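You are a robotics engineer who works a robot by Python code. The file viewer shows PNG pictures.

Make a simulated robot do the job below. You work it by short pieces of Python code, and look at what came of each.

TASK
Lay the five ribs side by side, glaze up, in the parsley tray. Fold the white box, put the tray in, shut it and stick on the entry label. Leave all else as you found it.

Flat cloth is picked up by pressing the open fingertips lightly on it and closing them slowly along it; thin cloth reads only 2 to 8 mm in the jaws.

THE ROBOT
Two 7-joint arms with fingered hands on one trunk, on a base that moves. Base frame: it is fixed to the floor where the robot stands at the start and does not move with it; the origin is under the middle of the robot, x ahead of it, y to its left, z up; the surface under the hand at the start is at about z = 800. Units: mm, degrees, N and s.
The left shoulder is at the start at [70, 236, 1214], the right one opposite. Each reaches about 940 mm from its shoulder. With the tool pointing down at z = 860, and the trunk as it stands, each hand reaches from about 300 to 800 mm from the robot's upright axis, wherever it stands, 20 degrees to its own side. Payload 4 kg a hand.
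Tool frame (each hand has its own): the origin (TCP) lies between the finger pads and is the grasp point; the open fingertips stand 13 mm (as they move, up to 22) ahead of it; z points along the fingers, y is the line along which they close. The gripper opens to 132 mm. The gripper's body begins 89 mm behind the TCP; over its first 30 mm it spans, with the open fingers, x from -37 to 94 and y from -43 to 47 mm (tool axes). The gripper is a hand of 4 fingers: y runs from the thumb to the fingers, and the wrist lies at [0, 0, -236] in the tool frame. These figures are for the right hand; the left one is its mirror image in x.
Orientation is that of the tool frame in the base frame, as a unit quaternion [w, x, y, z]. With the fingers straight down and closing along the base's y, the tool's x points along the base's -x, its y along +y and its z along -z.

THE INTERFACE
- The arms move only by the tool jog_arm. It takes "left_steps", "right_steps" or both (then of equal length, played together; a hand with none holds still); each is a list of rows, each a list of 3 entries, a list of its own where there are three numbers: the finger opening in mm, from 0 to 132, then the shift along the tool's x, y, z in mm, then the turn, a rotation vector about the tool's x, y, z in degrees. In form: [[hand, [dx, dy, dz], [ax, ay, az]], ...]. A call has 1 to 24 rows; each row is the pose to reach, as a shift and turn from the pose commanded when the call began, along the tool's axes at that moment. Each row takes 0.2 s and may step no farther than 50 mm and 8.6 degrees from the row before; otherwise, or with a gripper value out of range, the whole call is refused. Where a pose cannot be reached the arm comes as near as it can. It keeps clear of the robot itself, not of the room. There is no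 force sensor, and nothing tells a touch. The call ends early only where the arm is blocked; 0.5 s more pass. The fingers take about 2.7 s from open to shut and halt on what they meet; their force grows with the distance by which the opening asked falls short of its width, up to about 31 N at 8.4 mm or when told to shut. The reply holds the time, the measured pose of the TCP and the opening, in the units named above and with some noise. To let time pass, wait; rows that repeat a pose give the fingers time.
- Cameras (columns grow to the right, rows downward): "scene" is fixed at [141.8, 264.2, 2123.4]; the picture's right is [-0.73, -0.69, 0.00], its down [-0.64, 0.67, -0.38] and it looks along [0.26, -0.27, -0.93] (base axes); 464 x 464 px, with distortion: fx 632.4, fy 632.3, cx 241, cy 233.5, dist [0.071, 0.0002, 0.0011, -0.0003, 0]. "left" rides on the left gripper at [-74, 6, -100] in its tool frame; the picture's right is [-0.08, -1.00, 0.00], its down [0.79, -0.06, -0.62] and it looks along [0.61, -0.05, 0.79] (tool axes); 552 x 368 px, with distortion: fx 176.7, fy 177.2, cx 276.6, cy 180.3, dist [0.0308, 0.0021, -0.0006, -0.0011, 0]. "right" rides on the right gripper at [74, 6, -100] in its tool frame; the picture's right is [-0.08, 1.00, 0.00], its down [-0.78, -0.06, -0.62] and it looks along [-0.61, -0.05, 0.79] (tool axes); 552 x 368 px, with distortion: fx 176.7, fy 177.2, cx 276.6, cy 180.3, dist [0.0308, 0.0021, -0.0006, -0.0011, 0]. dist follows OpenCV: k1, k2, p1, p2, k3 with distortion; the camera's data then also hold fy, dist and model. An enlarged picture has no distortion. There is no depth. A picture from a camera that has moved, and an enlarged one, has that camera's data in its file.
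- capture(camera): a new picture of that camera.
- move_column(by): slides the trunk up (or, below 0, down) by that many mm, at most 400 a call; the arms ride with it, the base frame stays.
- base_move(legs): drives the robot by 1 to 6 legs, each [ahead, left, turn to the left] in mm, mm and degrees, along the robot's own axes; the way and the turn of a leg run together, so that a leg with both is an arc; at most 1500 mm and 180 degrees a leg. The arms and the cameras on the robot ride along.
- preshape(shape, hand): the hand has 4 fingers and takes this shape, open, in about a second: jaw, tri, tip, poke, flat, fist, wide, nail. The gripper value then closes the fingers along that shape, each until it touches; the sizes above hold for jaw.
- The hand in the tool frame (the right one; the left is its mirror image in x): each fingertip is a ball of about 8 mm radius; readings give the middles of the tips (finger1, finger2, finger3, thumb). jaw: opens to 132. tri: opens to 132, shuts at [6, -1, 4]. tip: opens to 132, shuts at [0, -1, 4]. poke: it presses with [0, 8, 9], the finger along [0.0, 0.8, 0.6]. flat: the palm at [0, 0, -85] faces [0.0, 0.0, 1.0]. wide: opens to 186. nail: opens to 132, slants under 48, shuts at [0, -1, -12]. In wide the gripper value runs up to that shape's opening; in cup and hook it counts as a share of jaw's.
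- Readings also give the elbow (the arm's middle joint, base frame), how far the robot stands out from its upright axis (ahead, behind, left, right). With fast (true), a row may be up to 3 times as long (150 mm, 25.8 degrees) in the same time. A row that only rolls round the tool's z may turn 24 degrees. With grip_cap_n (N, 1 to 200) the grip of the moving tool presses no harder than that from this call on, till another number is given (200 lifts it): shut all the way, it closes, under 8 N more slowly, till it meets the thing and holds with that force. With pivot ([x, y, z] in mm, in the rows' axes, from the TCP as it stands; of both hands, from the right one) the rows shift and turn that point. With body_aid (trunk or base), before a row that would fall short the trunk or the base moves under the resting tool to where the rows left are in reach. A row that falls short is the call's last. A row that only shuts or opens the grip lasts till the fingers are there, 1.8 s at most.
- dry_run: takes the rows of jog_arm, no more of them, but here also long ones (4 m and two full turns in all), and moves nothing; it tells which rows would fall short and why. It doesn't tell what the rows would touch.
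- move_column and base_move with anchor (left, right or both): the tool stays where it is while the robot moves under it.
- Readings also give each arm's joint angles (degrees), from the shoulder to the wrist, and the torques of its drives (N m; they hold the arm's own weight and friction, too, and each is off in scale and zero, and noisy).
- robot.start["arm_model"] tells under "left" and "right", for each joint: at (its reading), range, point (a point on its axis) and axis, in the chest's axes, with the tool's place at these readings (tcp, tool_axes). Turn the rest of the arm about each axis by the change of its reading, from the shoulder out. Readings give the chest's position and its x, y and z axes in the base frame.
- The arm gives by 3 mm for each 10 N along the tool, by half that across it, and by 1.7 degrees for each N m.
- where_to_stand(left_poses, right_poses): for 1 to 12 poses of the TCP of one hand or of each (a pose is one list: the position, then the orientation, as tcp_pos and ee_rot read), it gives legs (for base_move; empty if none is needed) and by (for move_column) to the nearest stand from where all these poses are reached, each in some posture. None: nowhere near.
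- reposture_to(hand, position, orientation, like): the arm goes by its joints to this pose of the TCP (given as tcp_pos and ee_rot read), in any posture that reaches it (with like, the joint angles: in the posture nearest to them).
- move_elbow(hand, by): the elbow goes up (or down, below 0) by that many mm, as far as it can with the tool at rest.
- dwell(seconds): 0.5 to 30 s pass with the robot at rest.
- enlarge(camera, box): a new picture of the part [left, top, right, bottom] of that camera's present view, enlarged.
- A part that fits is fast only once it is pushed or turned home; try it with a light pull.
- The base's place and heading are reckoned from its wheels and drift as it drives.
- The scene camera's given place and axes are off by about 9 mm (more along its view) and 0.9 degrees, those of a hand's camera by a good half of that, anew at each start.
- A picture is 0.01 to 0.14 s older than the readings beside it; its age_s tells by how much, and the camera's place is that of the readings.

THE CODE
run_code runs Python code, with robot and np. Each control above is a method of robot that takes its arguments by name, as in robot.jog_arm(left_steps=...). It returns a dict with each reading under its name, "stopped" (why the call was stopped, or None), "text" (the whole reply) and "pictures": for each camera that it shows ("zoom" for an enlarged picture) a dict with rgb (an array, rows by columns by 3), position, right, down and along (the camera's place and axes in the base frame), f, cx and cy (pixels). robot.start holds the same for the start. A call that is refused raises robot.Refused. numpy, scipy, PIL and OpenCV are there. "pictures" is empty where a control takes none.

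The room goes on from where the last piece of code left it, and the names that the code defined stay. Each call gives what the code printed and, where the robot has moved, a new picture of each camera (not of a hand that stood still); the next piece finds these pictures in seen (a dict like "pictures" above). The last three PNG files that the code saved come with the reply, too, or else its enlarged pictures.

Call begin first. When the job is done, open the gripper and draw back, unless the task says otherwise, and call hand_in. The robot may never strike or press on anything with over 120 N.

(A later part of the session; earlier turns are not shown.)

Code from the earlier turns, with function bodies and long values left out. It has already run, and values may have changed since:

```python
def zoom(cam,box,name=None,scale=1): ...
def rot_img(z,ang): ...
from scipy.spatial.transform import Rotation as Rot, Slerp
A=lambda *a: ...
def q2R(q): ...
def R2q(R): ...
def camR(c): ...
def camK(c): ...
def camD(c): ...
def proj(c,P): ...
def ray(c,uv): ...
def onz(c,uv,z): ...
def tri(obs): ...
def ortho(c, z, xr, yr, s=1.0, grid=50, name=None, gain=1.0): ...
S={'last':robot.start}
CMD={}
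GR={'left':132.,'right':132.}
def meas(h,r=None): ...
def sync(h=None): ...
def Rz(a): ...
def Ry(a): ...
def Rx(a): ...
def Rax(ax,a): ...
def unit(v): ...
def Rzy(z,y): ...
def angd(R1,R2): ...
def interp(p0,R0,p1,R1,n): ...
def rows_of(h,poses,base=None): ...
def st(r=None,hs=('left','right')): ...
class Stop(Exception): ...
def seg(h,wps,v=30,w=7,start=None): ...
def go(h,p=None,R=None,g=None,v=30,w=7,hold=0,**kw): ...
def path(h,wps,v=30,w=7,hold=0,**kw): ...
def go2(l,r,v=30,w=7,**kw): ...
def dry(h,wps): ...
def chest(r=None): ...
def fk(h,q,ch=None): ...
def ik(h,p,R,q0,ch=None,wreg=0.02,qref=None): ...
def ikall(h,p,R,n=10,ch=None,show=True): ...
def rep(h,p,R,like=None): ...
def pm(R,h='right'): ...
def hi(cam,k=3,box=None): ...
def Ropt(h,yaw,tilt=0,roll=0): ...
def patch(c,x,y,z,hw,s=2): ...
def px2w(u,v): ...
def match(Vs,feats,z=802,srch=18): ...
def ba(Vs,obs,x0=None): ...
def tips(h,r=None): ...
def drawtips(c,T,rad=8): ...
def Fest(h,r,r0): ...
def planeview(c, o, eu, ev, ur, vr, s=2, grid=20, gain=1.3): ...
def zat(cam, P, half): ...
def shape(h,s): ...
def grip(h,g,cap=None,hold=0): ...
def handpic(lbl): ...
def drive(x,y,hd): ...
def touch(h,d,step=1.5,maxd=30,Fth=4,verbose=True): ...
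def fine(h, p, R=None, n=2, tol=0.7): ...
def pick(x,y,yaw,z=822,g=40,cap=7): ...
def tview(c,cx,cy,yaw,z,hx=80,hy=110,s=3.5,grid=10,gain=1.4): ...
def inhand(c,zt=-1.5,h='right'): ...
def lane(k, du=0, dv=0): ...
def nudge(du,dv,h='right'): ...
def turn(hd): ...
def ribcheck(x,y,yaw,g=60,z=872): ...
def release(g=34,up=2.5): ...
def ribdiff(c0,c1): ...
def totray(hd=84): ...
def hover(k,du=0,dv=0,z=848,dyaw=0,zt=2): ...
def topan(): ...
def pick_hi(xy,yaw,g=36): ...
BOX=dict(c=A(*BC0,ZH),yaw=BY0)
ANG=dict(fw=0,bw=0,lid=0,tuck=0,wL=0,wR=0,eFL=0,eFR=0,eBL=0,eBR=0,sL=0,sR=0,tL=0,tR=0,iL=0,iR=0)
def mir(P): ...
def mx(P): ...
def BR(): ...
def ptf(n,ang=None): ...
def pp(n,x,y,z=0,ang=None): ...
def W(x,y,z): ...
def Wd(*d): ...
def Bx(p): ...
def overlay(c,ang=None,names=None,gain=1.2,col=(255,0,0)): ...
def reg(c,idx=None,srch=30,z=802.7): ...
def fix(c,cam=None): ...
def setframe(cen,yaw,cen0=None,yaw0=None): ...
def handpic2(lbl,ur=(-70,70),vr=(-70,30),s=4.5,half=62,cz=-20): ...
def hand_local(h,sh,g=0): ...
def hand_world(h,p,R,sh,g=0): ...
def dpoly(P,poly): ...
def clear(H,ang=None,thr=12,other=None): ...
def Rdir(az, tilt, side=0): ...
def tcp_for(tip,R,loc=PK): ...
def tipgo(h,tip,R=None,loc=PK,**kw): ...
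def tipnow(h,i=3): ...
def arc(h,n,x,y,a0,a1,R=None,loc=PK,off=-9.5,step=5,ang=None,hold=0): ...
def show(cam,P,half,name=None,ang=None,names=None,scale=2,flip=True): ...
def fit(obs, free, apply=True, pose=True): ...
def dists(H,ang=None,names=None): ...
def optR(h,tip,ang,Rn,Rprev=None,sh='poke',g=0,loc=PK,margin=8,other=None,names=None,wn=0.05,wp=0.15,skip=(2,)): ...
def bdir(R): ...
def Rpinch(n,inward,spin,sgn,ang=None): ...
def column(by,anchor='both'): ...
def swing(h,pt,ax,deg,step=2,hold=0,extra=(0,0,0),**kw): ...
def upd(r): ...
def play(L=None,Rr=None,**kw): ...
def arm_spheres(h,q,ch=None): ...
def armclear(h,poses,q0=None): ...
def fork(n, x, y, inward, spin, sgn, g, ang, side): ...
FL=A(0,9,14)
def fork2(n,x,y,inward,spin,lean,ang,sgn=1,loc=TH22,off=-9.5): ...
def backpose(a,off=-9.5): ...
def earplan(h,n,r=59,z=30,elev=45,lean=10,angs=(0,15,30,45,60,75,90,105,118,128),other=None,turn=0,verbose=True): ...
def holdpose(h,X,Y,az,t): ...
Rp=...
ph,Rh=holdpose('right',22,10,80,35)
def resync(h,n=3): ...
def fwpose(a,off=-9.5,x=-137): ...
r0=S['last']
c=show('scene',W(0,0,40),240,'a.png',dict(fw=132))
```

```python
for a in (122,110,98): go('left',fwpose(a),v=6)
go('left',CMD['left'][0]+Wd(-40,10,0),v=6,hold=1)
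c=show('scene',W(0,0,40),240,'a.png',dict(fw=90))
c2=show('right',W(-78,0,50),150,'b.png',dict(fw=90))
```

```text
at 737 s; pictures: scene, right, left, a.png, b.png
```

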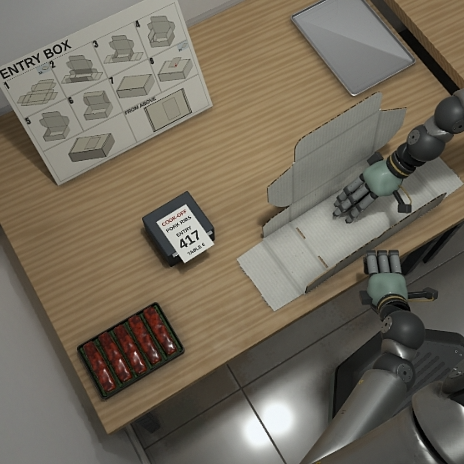

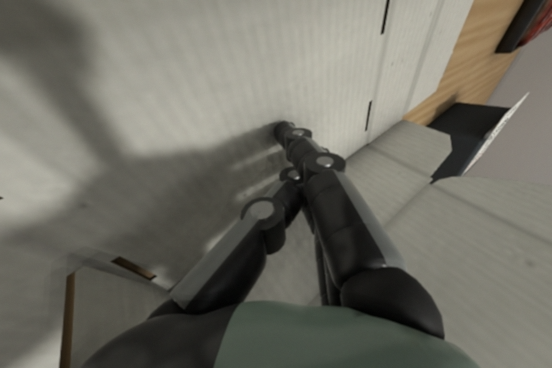

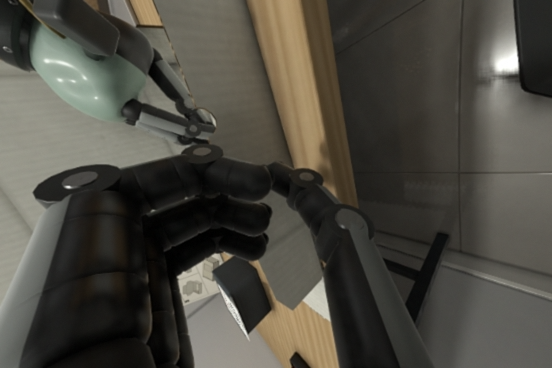

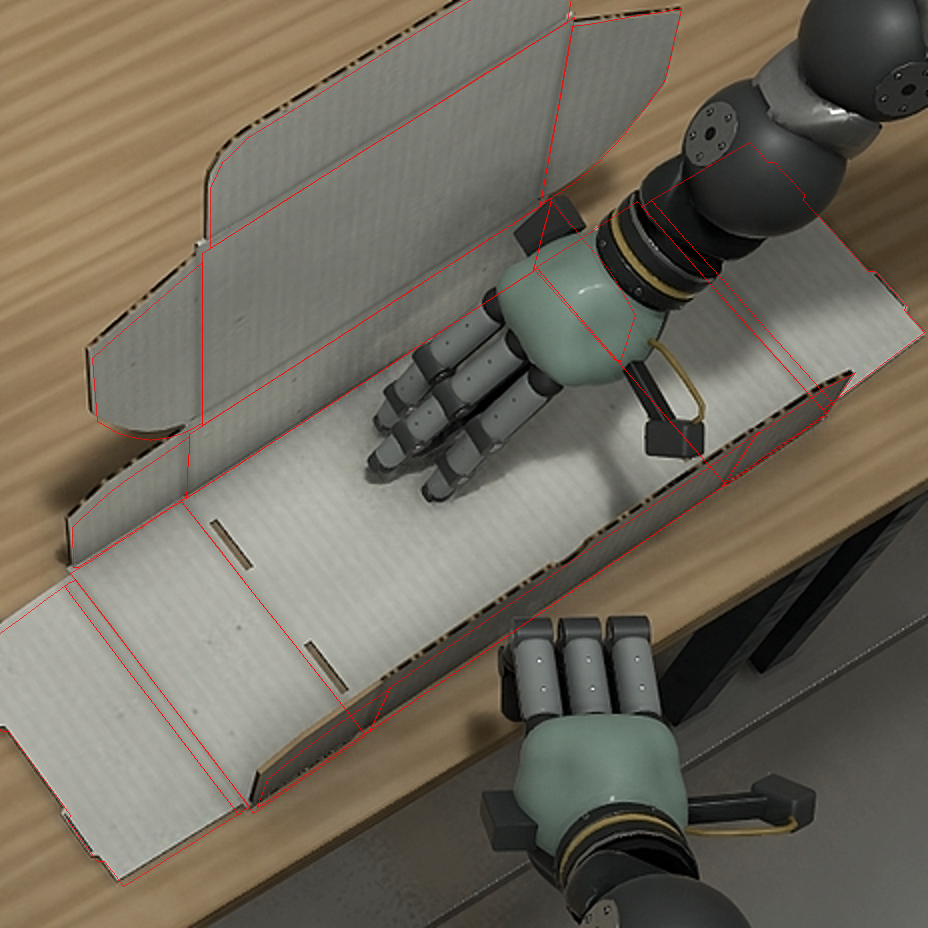

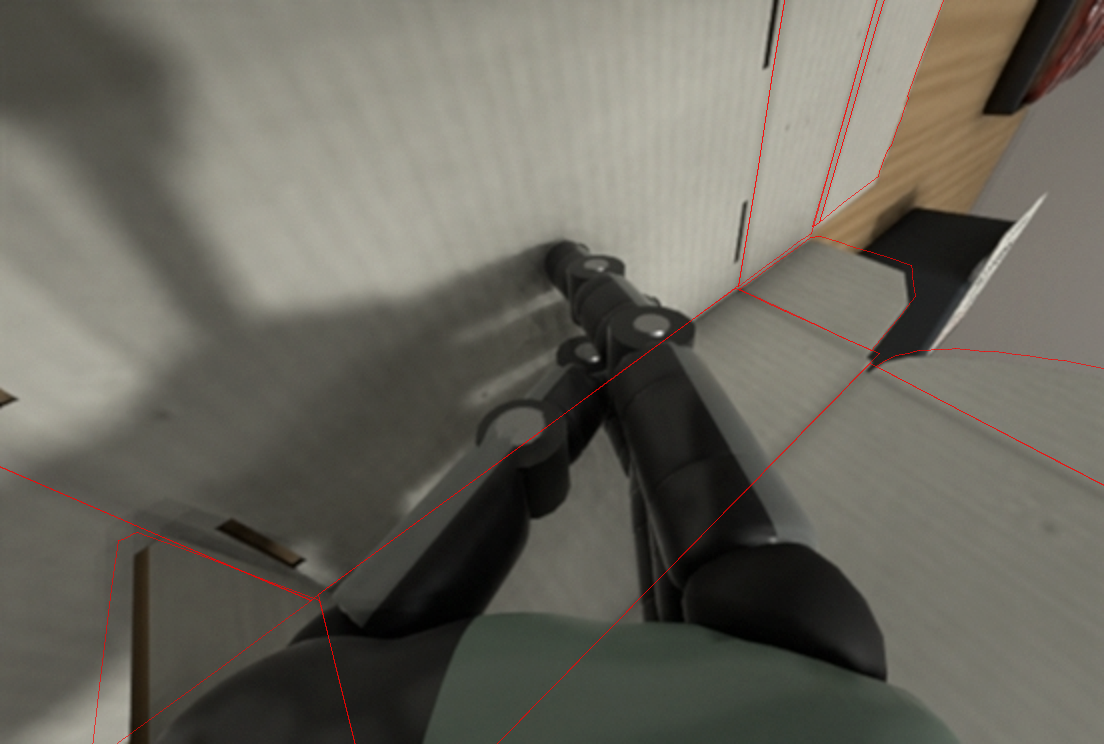

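```python
ANG['fw']=91
fit([(c,'base',(41,115,1),(231,544)),(c,'base',(-41,115,1),(326,667)),(c,'iL',(-72,270,1),(118,880)),(c,'iR',(-72,-270,1),(925,334)),(c,'eFR',(-132,-192,0),(852,373)),(c,'eFL',(-132,192,0),(258,770)),(c,'eBL',(132,192,0),(69,517)),(c,'lid',(302,110.5,0),(200,243)),(c,'lid',(302,-110.5,0),(570,14))],['fw','bw','lid'])
Hr=hand_world('right',*meas('right'),'flat')
AS=(0,12,24,36,48,60,72,84,96,108,118,126,132)
EF=earplan('left','eFL',other=Hr,lean=22,turn=10,angs=AS)
print('\n'.join(armclear('left',EF[::4])))
EB=earplan('left','eBL',other=Hr,lean=22,turn=10,angs=AS)
print('\n'.join(armclear('left',EB[::4])))
print(dry('left',[(W(-130,170,120),EF[0][1])]+EF[::2])[:200])
```

```text
box [ 335.47 -334.92] -11.86 {'fw': np.float64(92.5), 'bw': np.float64(82.7), 'lid': np.float64(-1.3)} res [0.5 0.4 0.7 0.4 0.9 0.5 0.9 1.3 1.5]
0 [-86.68 177.5   31.49] eFL/ftip:0 eFL/ttip:0 hands finger-ftip:151
12 [-74.22 178.19  30.94] eFL/ftip:1 eFL/ttip:0 hands finger-ftip:148
24 [-61.88 176.26  30.4 ] eFL/ftip:2 eFL/ttip:0 hands finger-ftip:142
36 [-50.22 171.82  29.89] eFL/ftip:3 eFL/ttip:0 hands finger-ftip:136
48 [-39.73 165.04  29.43] eFL/ftip:3 eFL/ttip:0 hands finger-ftip:128
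60 [-30.89 156.23  29.04] eFL/ftip:4 eFL/ttip:0 hands finger-ftip:118
72 [-24.06 145.77  28.74] eFL/ftip:4 eFL/ttip:0 hands finger-ftip:108
84 [-19.56 134.12  28.55] eFL/ftip:6 eFL/ttip:0 hands finger-ftip:97
96 [-17.57 121.78  28.46] eFL/ttip:0 hands finger-ftip:85
108 [-18.2  109.3   28.49] eFL/ttip:0 hands finger-ftip:74
118 [-20.69  99.19  28.6 ] eFL/ttip:0 hands finger-ftip:64
126 [-23.92  91.51  28.74] eFL/ttip:0 eFL/thumb:5 hands finger-ftip:57
132 [-27.03  86.08  28.87] wL/wrist:3 eFL/ttip:0 eFL/thumb:4 hands finger-ftip:51
q=[ 53.  47. -77.  79. -77.  28. 102.] e=0 m=7 skewer=787 table2=715 box/table=135
q=[ 61.  36. -84.  62. -82.  32.  93.] e=0 m=2 skewer=767 table2=699 box/table=96
q=[ 64.  26. -89.  52. -84.  35.  90.] e=0 m=0 skewer=719 table2=651 box/table=40
q=[ 64.  23. -88.  54. -83.  33.  93.] e=0 m=1 skewer=678 table2=611 box/table=0
0 [ 91.72 177.5   29.66] eBL/ftip:3 eBL/ttip:0 hands finger-ftip:147
12 [ 79.34 178.19  31.24] eBL/ftip:3 eBL/ttip:0 hands finger-ftip:146
24 [ 67.1  176.26  32.8 ] eBL/ftip:4 eBL/ttip:0 hands finger-ftip:142
36 [ 55.51 171.82  34.27] eBL/ftip:3 eBL/ttip:0 hands finger-ftip:136
48 [ 45.1  165.04  35.6 ] eBL/ftip:3 eBL/ttip:0 hands finger-ftip:129
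60 [ 36.32 156.23  36.72] eBL/ftip:4 eBL/ttip:0 hands finger-ftip:121
72 [ 29.54 145.77  37.58] eBL/ftip:5 eBL/ttip:0 hands finger-ftip:112
84 [ 25.07 134.12  38.15] eBL/ttip:0 hands ttip-ftip:101
96 [ 23.1  121.78  38.4 ] eBL/ttip:0 hands ttip-ftip:89
108 [ 23.72 109.3   38.32] eBL/ttip:0 hands ttip-ftip:77
118 [26.19 99.19 38.01] eBL/ttip:0 hands ttip-ftip:68
126 [29.4  91.51 37.6 ] eBL/ttip:0 hands finger-finger:61
132 [32.49 86.08 37.21] eBL/ttip:0 eBL/thumb:5 hands finger-finger:55
q=[ 60.  55. -96.  88. -18.  13. -55.] e=0 m=51 skewer=787 table2=715 box/table=133
q=[ 57.  60. -97. 101. -14.   3. -53.] e=0 m=43 skewer=773 table2=695 box/table=133
q=[ 54.  59. -97. 108. -10.  -8. -51.] e=0 m=36 skewer=727 table2=645 box/table=106
q=[ 53.  54. -96. 108.  -9. -15. -48.] e=0 m=36 skewer=686 table2=604 box/table=86
every row is in reach
left fingertips at the last pose, as now bent (base frame): [[348.0, -248.0, 868.0], [354.0, -233.0, 852.0], [360.0, -218.0, 835.0], [324.0, -243.0, 831.0]]
at 737 s; pictures: scene
```

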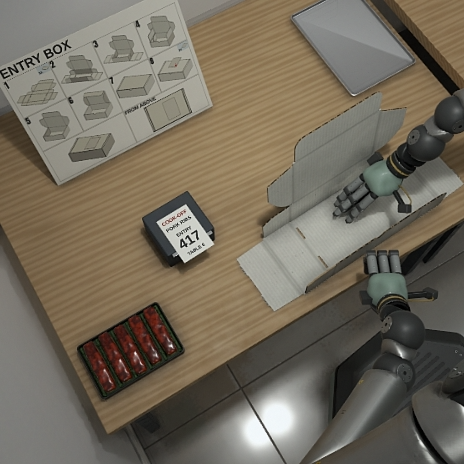

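```python
def earplanF(h,n,r=59,z=30,angs=AS,other=None,verbose=True):
    sy=1 if n[2]=='L' else -1;out=[]
    for a in angs:
        tip=pp(n,-(78.5+z),sy*(118.5+r),-9.5,{n:a});R=Rdir(-sy*np.interp(a,[0,132],[35,85]),42)
        out.append((tcp_for(tip,R),R))
        if verbose: print(a,Bx(tip),clear(hand_world(h,*out[-1],'poke'),{n:a},other=other,thr=6))
    return out
EF=earplanF('left','eFL',other=Hr)
print('\n'.join(armclear('left',EF[::4])))
p0,R0=EF[0]
go('left',p0+Wd(-35,10,10),R0,v=20);go('left',p0+Wd(-3,0,0),v=8)
for p,R in EF: go('left',p,R,v=8)
c=show('scene',W(-30,110,40),130,'a.png',dict(eFL=132))
for p,R in EF[-2:5:-1]: go('left',p,R,v=8)
go('left',CMD['left'][0]+Wd(-10,40,30),v=10)
c=show('scene',W(-30,110,40),130,'b.png',dict(eFL=92))
```

```text
0 [-86.68 177.5   31.49] eFL/ftip:4 eFL/finger:4 eFL/ttip:0 hands finger-ftip:165
12 [-74.22 178.19  30.94] eFL/ftip:4 eFL/finger:4 eFL/ttip:0 hands finger-ftip:160
24 [-61.88 176.26  30.4 ] eFL/ftip:3 eFL/finger:3 eFL/ttip:0 hands ttip-ftip:153
36 [-50.22 171.82  29.89] eFL/ftip:3 eFL/finger:3 eFL/ttip:0 hands ttip-ftip:145
48 [-39.73 165.04  29.43] eFL/ftip:2 eFL/finger:2 eFL/ttip:0 hands ttip-ftip:135
60 [-30.89 156.23  29.04] eFL/ftip:-1 eFL/finger:-1 eFL/ttip:0 hands ttip-ftip:124
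72 [-24.06 145.77  28.74] eFL/ftip:-4 eFL/finger:-4 eFL/ttip:0 hands ttip-ftip:113
84 [-19.56 134.12  28.55] eFL/ftip:-6 eFL/finger:-6 eFL/ttip:0 hands ttip-ftip:100
96 [-17.57 121.78  28.46] eFL/ftip:-6 eFL/finger:-6 eFL/ttip:0 hands ttip-ftip:88
108 [-18.2  109.3   28.49] eFL/ftip:-8 eFL/finger:-4 eFL/ttip:0 hands ttip-ftip:76
118 [-20.69  99.19  28.6 ] eFL/ftip:-8 eFL/finger:-2 eFL/ttip:0 hands ttip-ftip:67
126 [-23.92  91.51  28.74] eFL/ftip:-7 eFL/finger:-1 eFL/ttip:0 hands ttip-ftip:61
132 [-27.03  86.08  28.87] eFL/ftip:-9 eFL/finger:1 eFL/ttip:0 hands ttip-ftip:58
q=[ 19.  72. -74. 128.  -2. -30.  56.] e=0 m=16 skewer=763 table2=651 box/table=169
q=[ 31.  67. -72. 116. -23. -13.  53.] e=0 m=28 skewer=765 table2=672 box/table=137
q=[ 42.  57. -73. 105. -38.  -2.  45.] e=0 m=39 skewer=734 table2=656 box/table=116
q=[ 47.  51. -76. 100. -46.   4.  37.] e=0 m=38 skewer=703 table2=630 box/table=108
at 762 s; pictures: scene, left, a.png, b.png
```

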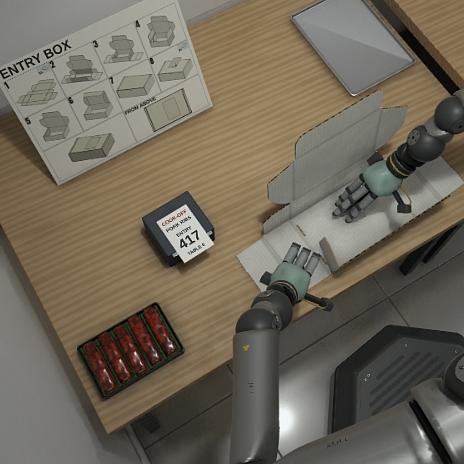

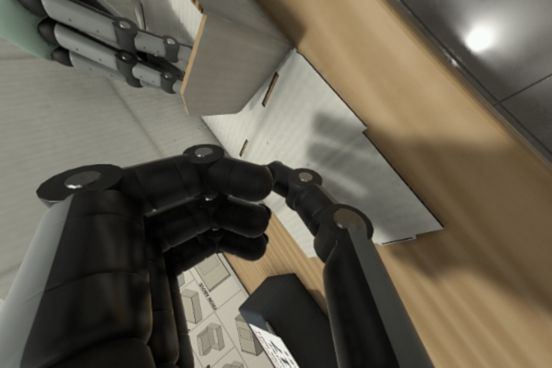

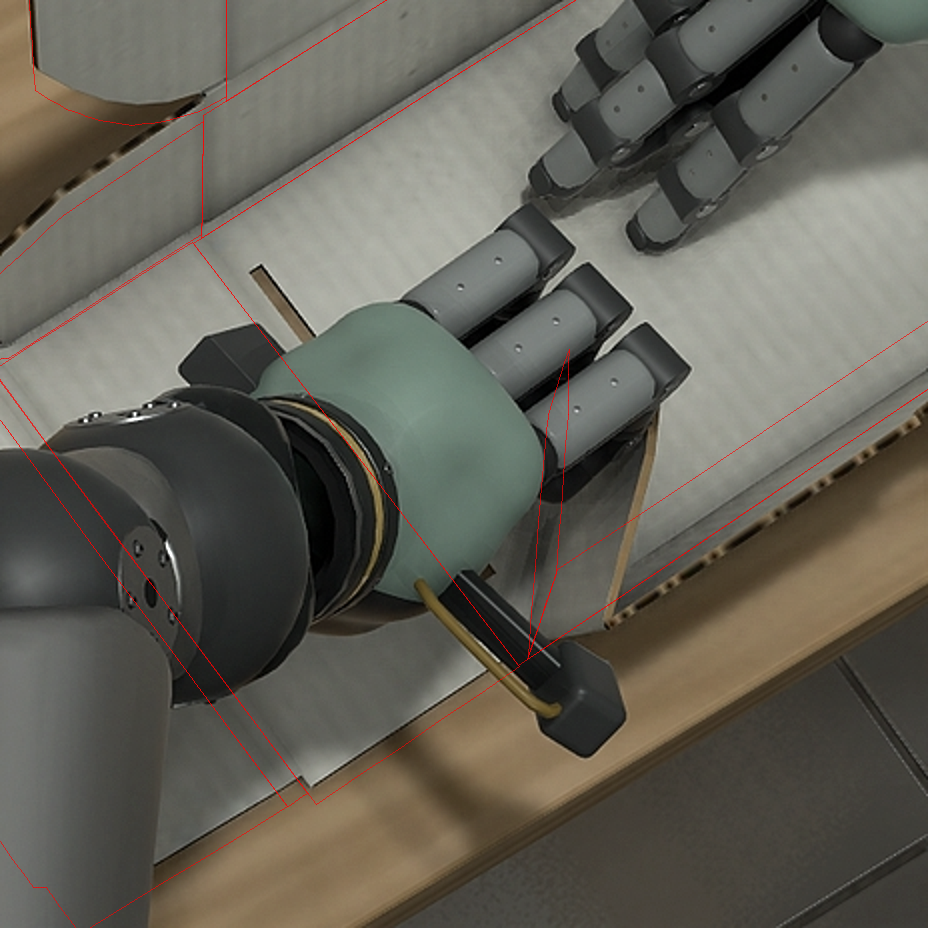

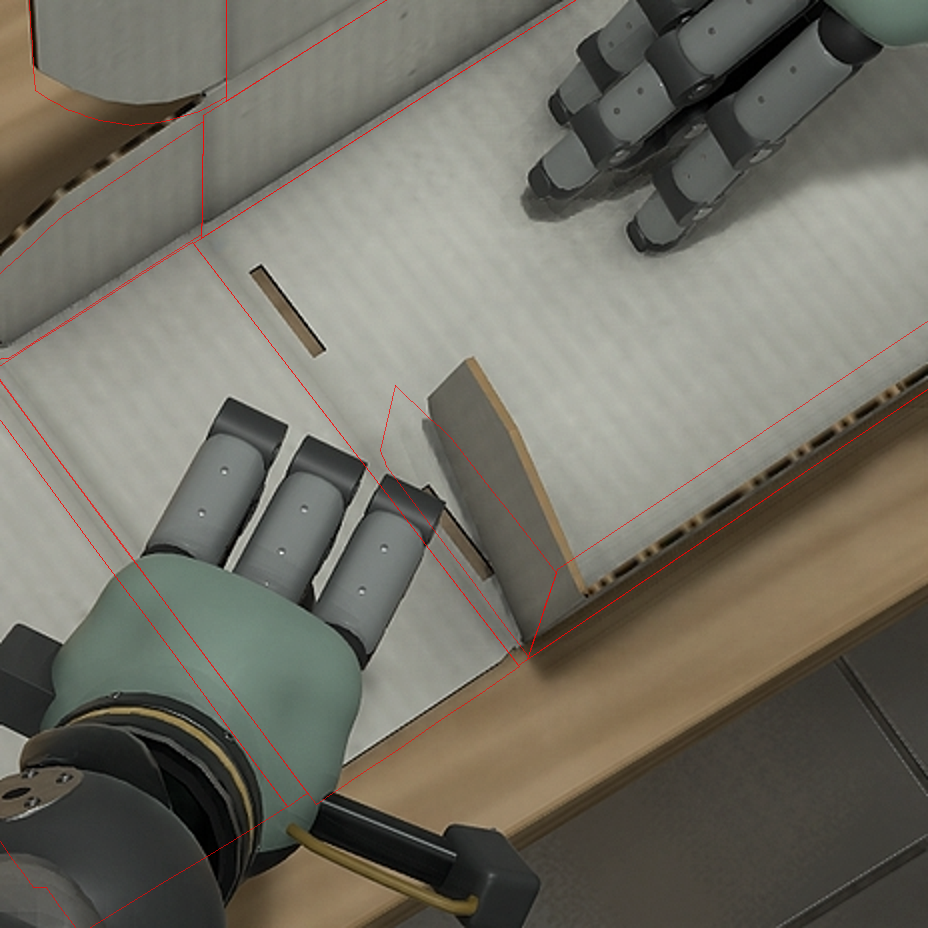

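```python
go('left',W(-60,230,130),v=20)
c=show('scene',W(0,0,40),240,'a.png',dict(fw=78,eFL=103))
```

```text
at 763 s; pictures: scene, right, left, a.png
```

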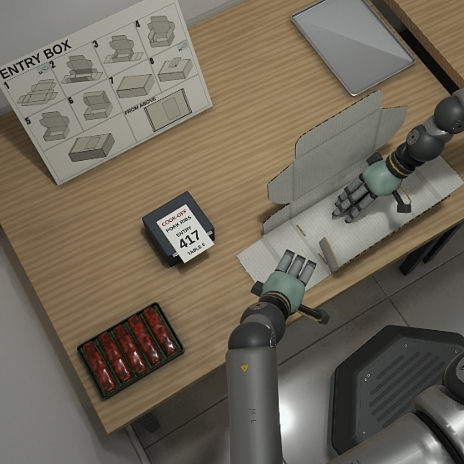

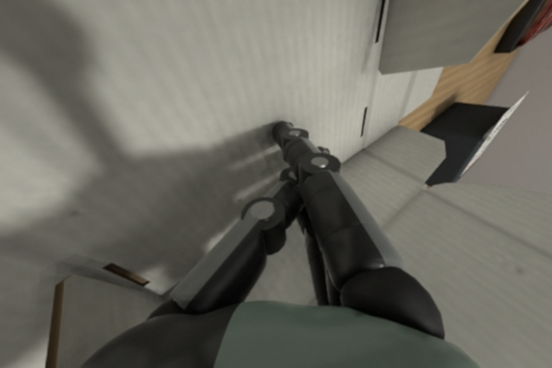

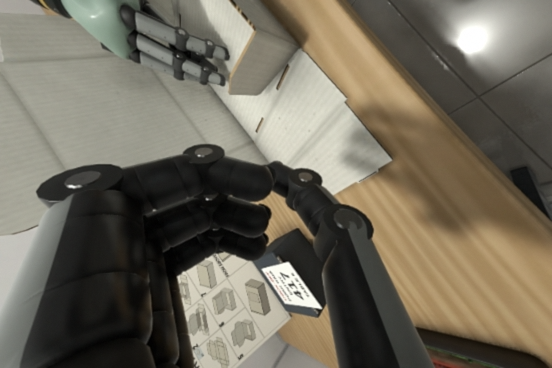

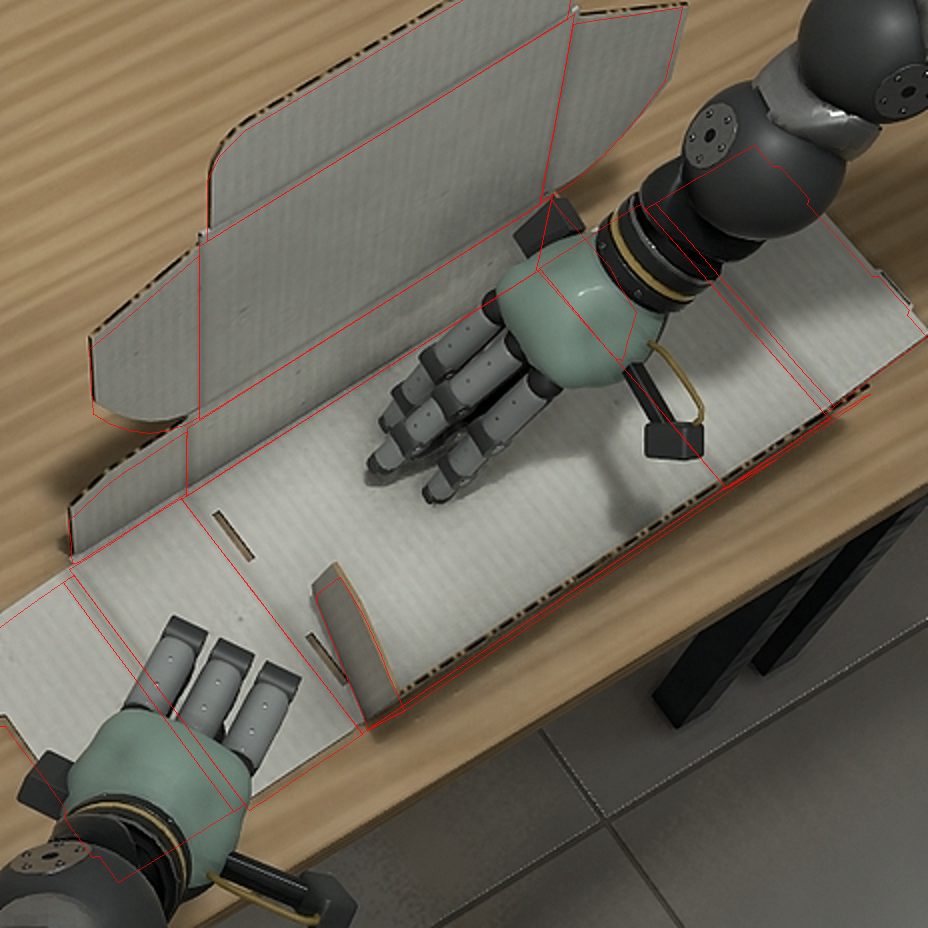

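```python
ANG.update(fw=80,eFL=103)
fit([(c,'base',(41,115,1),(234,535)),(c,'base',(-41,115,1),(327,659)),(c,'iR',(-72,-270,1),(930,333)),(c,'eFR',(-132,-192,0),(868,387)),(c,'eFL',(-132,192,0),(336,565)),(c,'fw',(-149.5,118.5,0),(399,694)),(c,'eBL',(132,192,0),(71,508)),(c,'lid',(302,110.5,0),(203,233)),(c,'lid',(302,-110.5,0),(575,9))],['fw','eFL','bw','lid'])
Hr=hand_world('right',*meas('right'),'flat')
def earplanB(h,n,angs=AS,other=None,r=58,z=32):
    sy=1 if n[2]=='L' else -1;out=[];Rprev=None
    for a in angs:
        tip=pp(n,78.5+z,sy*(118.5+r),-9.5,{n:a})
        e=np.radians(45);Rn=Rz(BOX['yaw'])@Rzy(A(0,-sy*np.cos(e),-np.sin(e)),(-1,0,0))@Rx(20)
        R=optR(h,tip,{n:a},Rn,Rprev,other=other,margin=6,wn=0.05,wp=0.1);Rprev=R
        out.append((tcp_for(tip,R),R));print(a,Bx(tip),bdir(R),clear(hand_world(h,*out[-1],'poke'),{n:a},other=other,thr=5))
    return out
EB=earplanB('left','eBL',other=Hr)
print('\n'.join(armclear('left',EB[::4])))
```

```text
box [ 338.42 -338.7 ] -12.48 {'fw': np.float64(80.5), 'eFL': np.float64(103.2), 'bw': np.float64(83.5), 'lid': np.float64(-2.4)} res [0.5 0.3 0.3 0.9 0.6 0.3 0.5 1.1 2. ]
0 [ 91.56 176.5   31.82] z=[ 0.51 -0.66 -0.55] y=[-0.86 -0.38 -0.35] eBL/ttip:0 hands finger-ftip:139
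12 [ 79.38 177.21  33.21] z=[ 0.58 -0.66 -0.48] y=[-0.81 -0.42 -0.4 ] eBL/ttip:0 hands finger-ftip:136
24 [ 67.31 175.35  34.58] z=[ 0.53 -0.71 -0.46] y=[-0.84 -0.38 -0.38] eBL/ttip:0 hands finger-ftip:137
36 [ 55.89 171.01  35.89] z=[ 0.58 -0.64 -0.51] y=[-0.81 -0.38 -0.44] eBL/ttip:0 hands finger-ftip:127
48 [ 45.62 164.37  37.06] z=[ 0.62 -0.62 -0.48] y=[-0.77 -0.37 -0.52] eBL/ttip:0 hands finger-ftip:119
60 [ 36.94 155.73  38.05] z=[ 0.58 -0.66 -0.48] y=[-0.8  -0.34 -0.49] eBL/ttip:0 hands finger-ftip:114
72 [ 30.24 145.46  38.81] z=[ 0.53 -0.66 -0.52] y=[-0.84 -0.32 -0.44] eBL/ttip:0 hands finger-ftip:106
84 [ 25.8  134.01  39.32] z=[ 0.5  -0.67 -0.56] y=[-0.86 -0.31 -0.41] eBL/ttip:0 hands ttip-ftip:97
96 [ 23.83 121.89  39.54] z=[ 0.46 -0.68 -0.58] y=[-0.88 -0.28 -0.37] eBL/ttip:0 hands ttip-ftip:85
108 [ 24.4  109.61  39.47] z=[ 0.26 -0.82 -0.51] y=[-0.95 -0.13 -0.29] eBL/ttip:0 hands ttip-ftip:74
118 [26.81 99.66 39.2 ] z=[ 0.19 -0.84 -0.5 ] y=[-0.97 -0.23  0.01] eBL/ttip:0 hands ttip-ftip:64
126 [29.96 92.09 38.84] z=[ 0.14 -0.89 -0.44] y=[-0.88 -0.31  0.35] eBL/ttip:0 eBL/thumb:5 hands ttip-ftip:57
132 [32.98 86.75 38.5 ] z=[-0.04 -0.85 -0.53] y=[-0.6  -0.4   0.69] eBL/ttip:0 eBL/thumb:5 hands ttip-ftip:52
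q=[ 49.  56. -87.  90.  -9.  10. -59.] e=0 m=54 skewer=787 table2=708 box/table=109
q=[ 41.  61. -89. 102.   6.   1. -71.] e=0 m=42 skewer=773 table2=681 box/table=100
q=[ 47.  59. -90. 104.  -9.   0. -63.] e=0 m=40 skewer=741 table2=657 box/table=124
q=[ 55.  40. -84.  73. -45.  35. -12.] e=0 m=39 skewer=738 table2=666 box/table=75
at 763 s; pictures: none, as the robot has not moved
```

```python
p0,R0=EB[0]
go('left',W(0,260,130),R0);go('left',p0+Wd(6,35,10),R0,v=15);st(hs=['left']);go('left',p0+Wd(4,1,0),v=6)
for p,R in EB: go('left',p,R,v=8,w=5)
c=show('scene',W(30,110,40),130,'a.png',dict(eBL=132))
for p,R in EB[-2:5:-1]: go('left',p,R,v=8,w=5)
go('left',CMD['left'][0]+Wd(-10,40,30),v=10)
go('left',W(-60,250,130),Rdir(-60,42))
c=show('scene',W(0,0,40),240,'b.png',dict(eBL=92))
```

```text
l: p=[ 481.8 -150.9  844.9] err=[ 0.16 -1.39 -1.08] aerr=0.2 z=[ 0.36 -0.76 -0.55] y=[-0.92 -0.18 -0.35] open=0.0 q=[ 40.  58. -72.  89. -18.  14. -65.] elb=[ 152.  215. 1158.]
t 769.7 base [-132.9, -263.9, -8.1] chest z 1312.3 stopped None
at 799 s; pictures: scene, right, left, a.png, b.png
```

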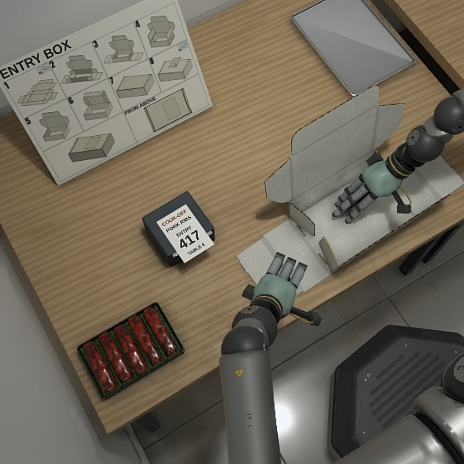

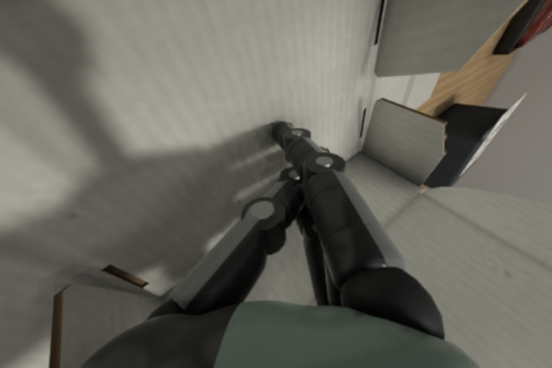

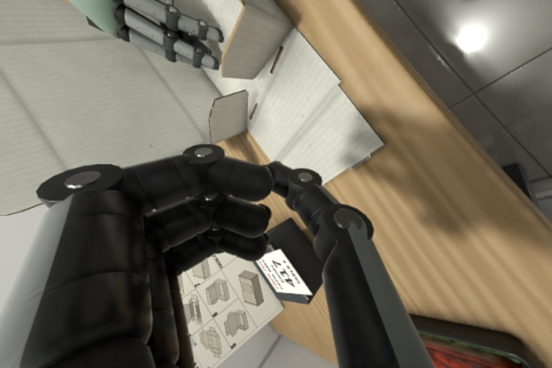

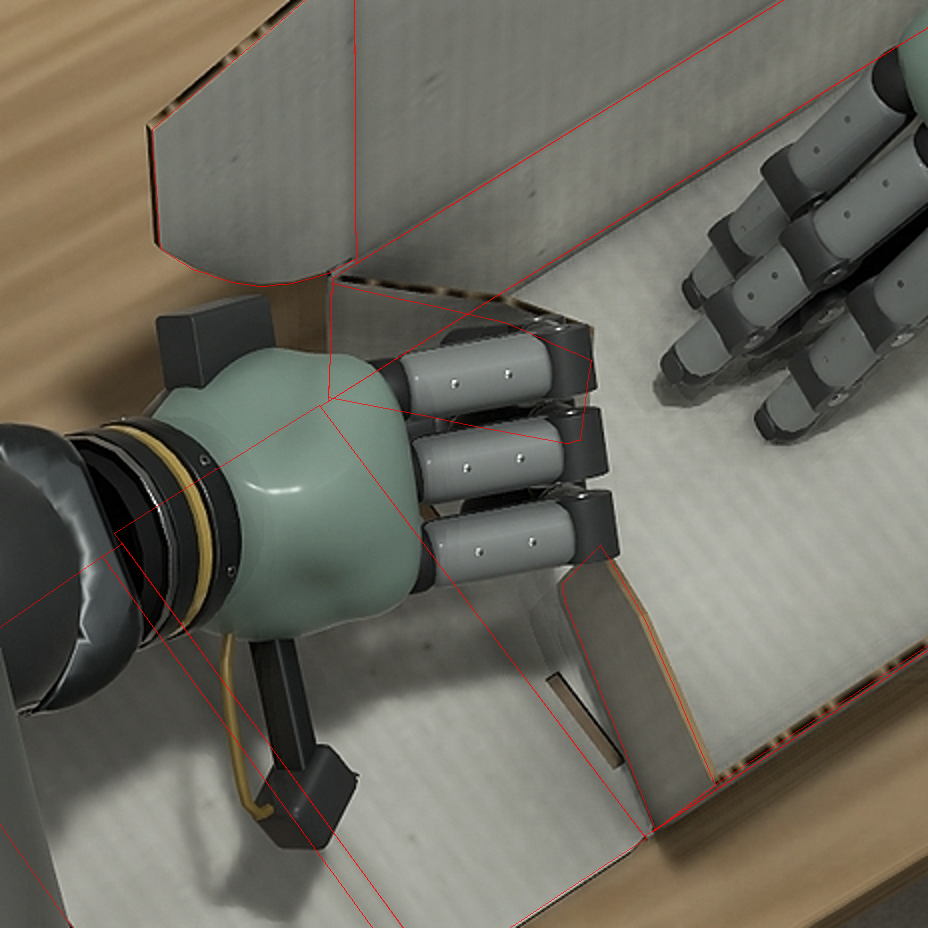

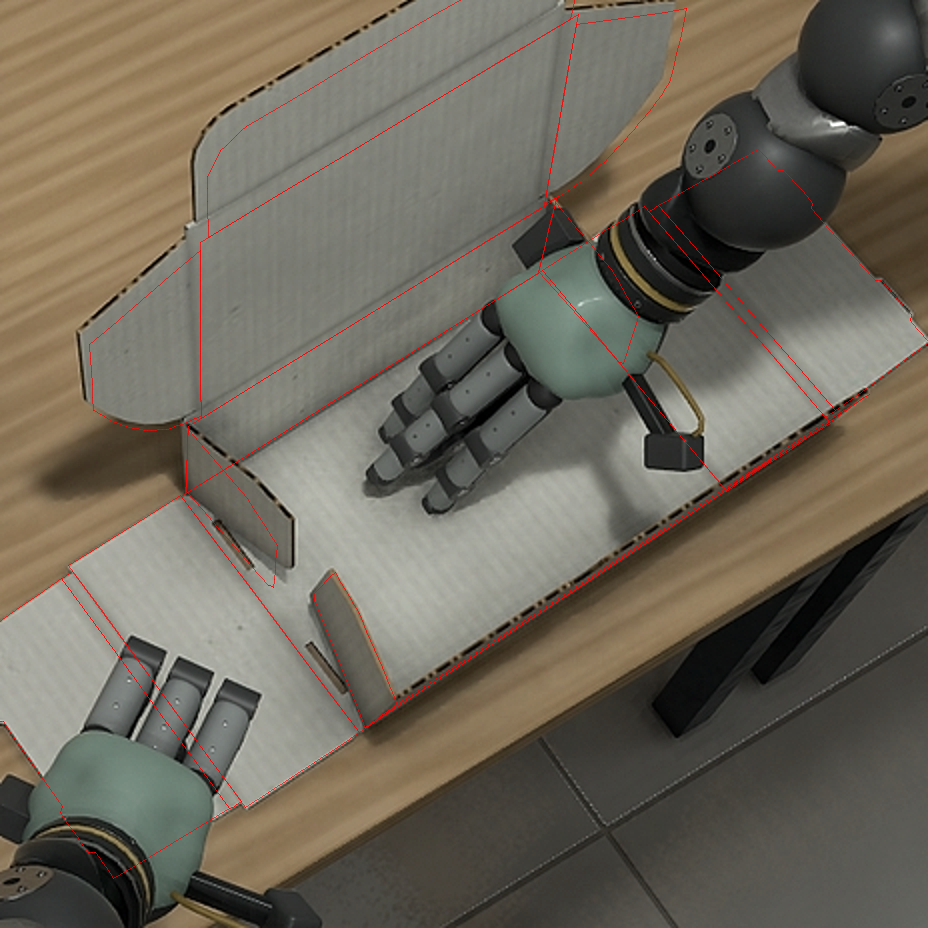

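```python
ANG.update(eBL=103)
fit([(c,'base',(41,115,1),(234,545)),(c,'base',(-41,115,1),(327,668)),(c,'iR',(-72,-270,1),(930,343)),(c,'eFR',(-132,-192,0),(866,392)),(c,'eFL',(-132,192,0),(333,571)),(c,'fw',(-149.5,118.5,0),(395,699)),(c,'eBL',(132,192,0),(293,519)),(c,'bw',(150,118.5,0),(185,420)),(c,'lid',(302,110.5,0),(189,226)),(c,'lid',(302,-110.5,0),(563,3))],['fw','eFL','eBL','bw','lid'])
def toflat(h):
    shape(h,'jaw');grip(h,60,cap=200,hold=2);shape(h,'flat');GR[h]=0.
def topoke(h):
    shape(h,'jaw');grip(h,60,cap=200,hold=2);shape(h,'poke');GR[h]=0.
def unhold(h):
    p,R=meas(h);go(h,CMD[h][0]+A(0,0,10),v=3);go(h,CMD[h][0]+A(0,0,25),v=8)
def dohold(h,X,Y,az,t,F=15):
    ph,Rh=holdpose(h,X,Y,az,t)
    go(h,ph+A(0,0,120),Rh);go(h,ph+A(0,0,14),v=15,hold=1)
    return touch(h,(0,0,-1),step=2.5,maxd=30,Fth=F,verbose=False)
unhold('right');go('right',CMD['right'][0]+Wd(-10,-60,110));go('right',W(-90,-220,150),Rdir(45,42));resync('right');topoke('right')
go('left',W(-40,200,170),Rdir(-80,35));toflat('left')
ph,Rh=holdpose('left',10,10,-80,35);print(clear(hand_world('left',ph,Rh,'flat'),thr=20))
print(dohold('left',10,10,-80,35));st()
c=show('scene',W(0,-40,40),240,'b.png')
```

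```text
box [ 337.81 -338.47] -12.52 {'fw': np.float64(83.1), 'eFL': np.float64(103.8), 'eBL': np.float64(102.6), 'bw': np.float64(79.4), 'lid': np.float64(-0.5)} res [0.3 0.3 0.5 0.7 0.3 0.3 0.4 1.1 1.2 0.9]
base/ftip:6 base/ttip:15 fw/cam:20 eBL/thumb:13 eBL/palm:7 eFL/thumb:3 eFL/palm:5 table/ftip:8
[ 352.  -317.2  814.5]
l: p=[ 352.  -317.2  814.5] err=[ 1.58 -1.72  8.59] aerr=0.5 z=[-0.03 -0.58 -0.81] y=[-0.04 -0.81  0.58] open=126.0 q=[ 44.  36. -69.  94. -54. -12.  42.] elb=[ 213.  102. 1108.]
r: p=[ 206.2 -531.8  950.7] err=[-1.07 -1.2  -0.  ] aerr=0.0 z=[ 0.55  0.38 -0.75] y=[0.62 0.42 0.67] open=0.3 q=[  72.   92. -112.  144.  -16.  -23.   69.] elb=[-136. -854. 1296.]
t 827.9 base [-132.9, -263.9, -8.1] chest z 1313.3 stopped None
at 828 s; pictures: scene, right, left, b.png
```

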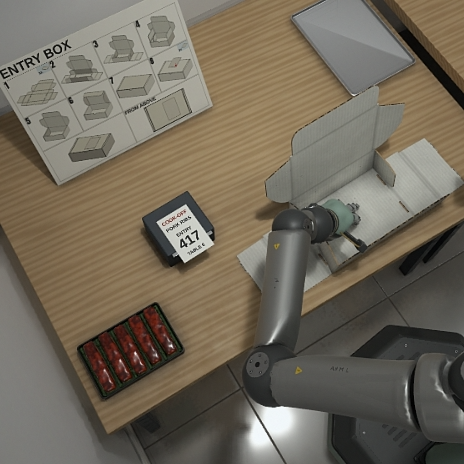

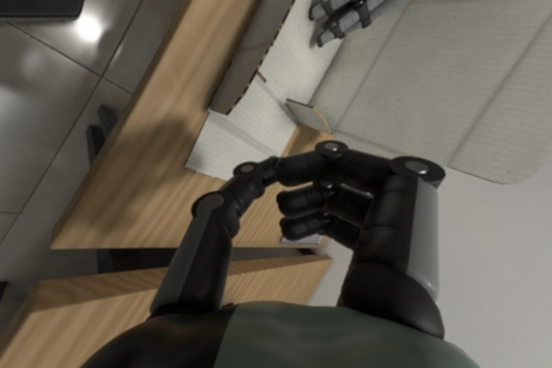

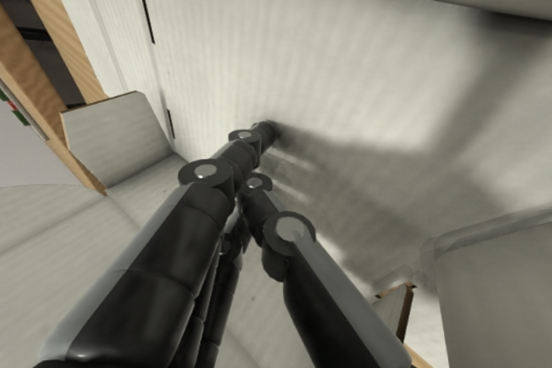

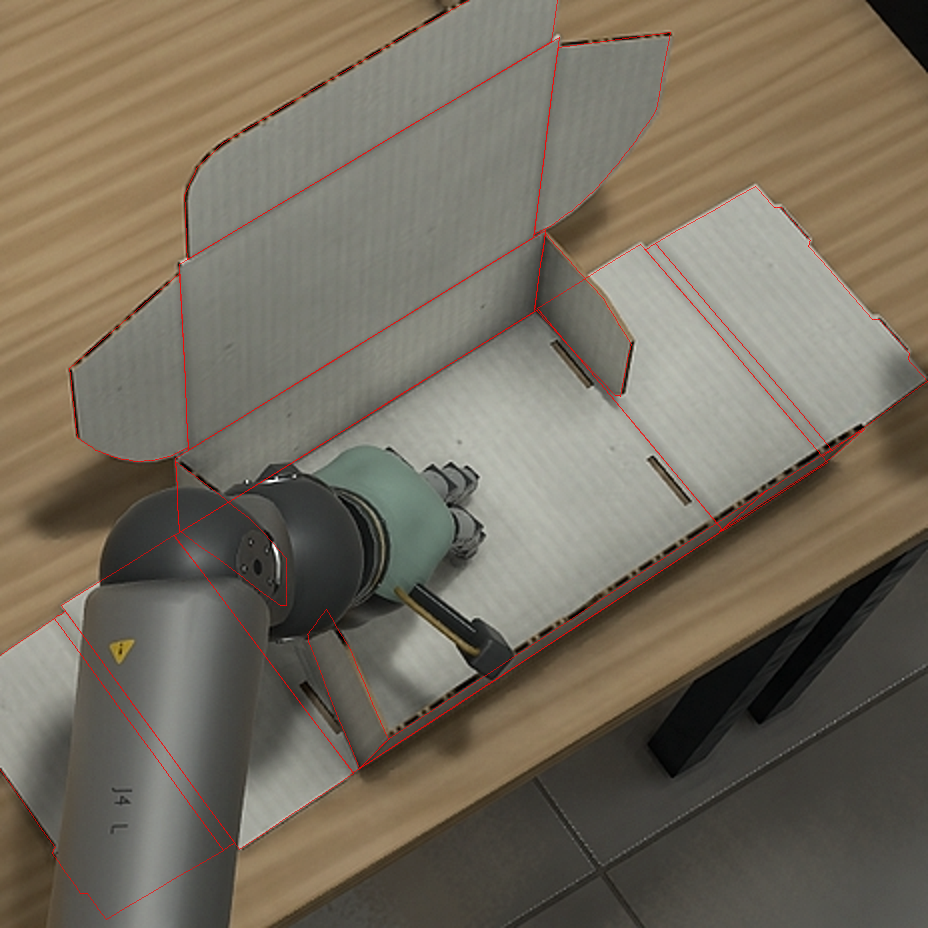

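```python
Hl=hand_world('left',*meas('left'),'flat')
def earplanF(h,n,angs,other=None,r=58,z=40):
    sy=1 if n[2]=='L' else -1;out=[];Rprev=None
    for a in angs:
        tip=pp(n,-(78.5+z),sy*(118.5+r),-11,{n:a});Rn=Rdir(-sy*np.interp(a,[0,132],[35,85]),50)
        R=optR(h,tip,{n:a},Rn,Rprev,other=other,margin=7,wn=0.08,wp=0.1);Rprev=R
        out.append((tcp_for(tip,R),R));print(a,Bx(tip),bdir(R),clear(hand_world(h,*out[-1],'poke'),{n:a},other=other,thr=5))
    return out
EF=earplanF('right','eFR',(0,12,24,36,48,60,72,84,96,108,118,126,131),other=Hl)
print('\n'.join(armclear('right',EF[::4])));print(dry('right',EF[::2])[:200])
```

```text
0 [ -94.21 -176.5    39.49] z=[ 0.63  0.44 -0.64] y=[0.53 0.37 0.77] eFR/ttip:2 hands ttip-ftip:175
12 [ -82.   -177.52   40.97] z=[ 0.61  0.46 -0.64] y=[0.51 0.38 0.77] eFR/ttip:2 hands ttip-ftip:171
24 [ -69.85 -175.96   42.43] z=[ 0.59  0.49 -0.64] y=[0.5  0.41 0.77] eFR/ttip:2 hands ttip-ftip:166
36 [ -58.28 -171.89   43.83] z=[ 0.56  0.52 -0.64] y=[0.47 0.44 0.77] eFR/ttip:2 hands ttip-ftip:159
48 [ -47.81 -165.48   45.1 ] z=[ 0.52  0.56 -0.64] y=[0.44 0.47 0.77] eFR/ttip:2 hands ttip-ftip:150
60 [ -38.89 -157.03   46.17] z=[ 0.48  0.6  -0.64] y=[0.4  0.5  0.77] eFR/ttip:2 hands ttip-ftip:140
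72 [ -31.91 -146.88   47.02] z=[ 0.43  0.63 -0.64] y=[0.36 0.53 0.77] eFR/ttip:2 hands ttip-ftip:129
84 [ -27.17 -135.5    47.59] z=[ 0.38  0.67 -0.64] y=[0.32 0.55 0.77] eFR/ttip:2 hands ttip-ftip:118
96 [ -24.89 -123.38   47.86] z=[ 0.29  0.72 -0.63] y=[0.29 0.56 0.78] eFR/ttip:2 hands ttip-ftip:106
108 [ -25.16 -111.04   47.83] z=[ 0.2   0.76 -0.62] y=[0.26 0.57 0.78] eFR/ttip:2 hands ttip-ftip:95
118 [ -27.33 -100.98   47.57] z=[ 0.11  0.79 -0.61] y=[0.22 0.58 0.79] eFR/ttip:2 hands ttip-ftip:85
126 [-30.29 -93.31  47.21] z=[ 0.02  0.8  -0.6 ] y=[0.19 0.59 0.79] eFR/ttip:2 hands ttip-ftip:79
131 [-32.67 -88.75  46.92] z=[-0.04  0.8  -0.6 ] y=[0.16 0.6  0.79] eFR/ttip:2 hands ttip-ftip:75
q=[  41.   69. -118.  130.   38.  -31.   44.] e=0 m=14 skewer=252 table2=153 box/table=167
q=[  53.   71. -115.  124.   15.  -21.   55.] e=0 m=20 skewer=207 table2=123 box/table=145
q=[  63.   65. -113.  114.   -2.   -2.   57.] e=0 m=30 skewer=146 table2=126 box/table=122
q=[  70.   55. -115.  102.  -15.   20.   56.] e=0 m=32 skewer=107 table2=133 box/table=110
every row is in reach
right fingertips at the last pose, as now bent (base frame): [[263.0, -436.0, 877.0], [284.0, -442.0, 874.0], [306.0, -449.0, 871.0], [286.0, -420.0, 844.0]]
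at 828 s; pictures: scene
```

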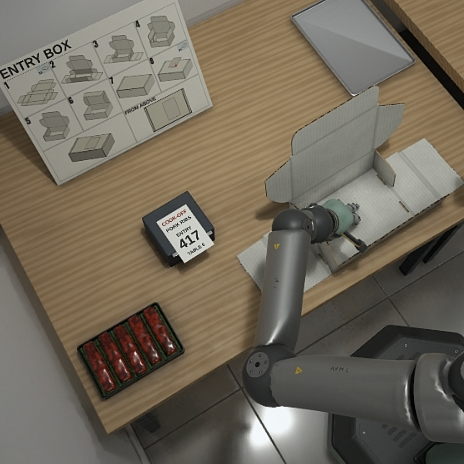

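```python
p0,R0=EF[0]
go('right',p0+Wd(-45,-20,70),R0,v=20);go('right',p0+Wd(-30,-10,0),v=15);go('right',p0+Wd(-3,0,0),v=8)
path('right',EF,v=7,w=5,hold=1)
c=show('scene',W(-30,-110,40),130,'a.png',dict(eFR=131))
path('right',EF[-2:5:-1],v=7,w=5)
go('right',CMD['right'][0]+Wd(-15,-40,30),v=10);go('right',W(-90,-230,130))
c=show('scene',W(0,-40,40),240,'b.png',dict(eFR=92))
```

```text
at 845 s; pictures: scene, right, left, a.png, b.png
```

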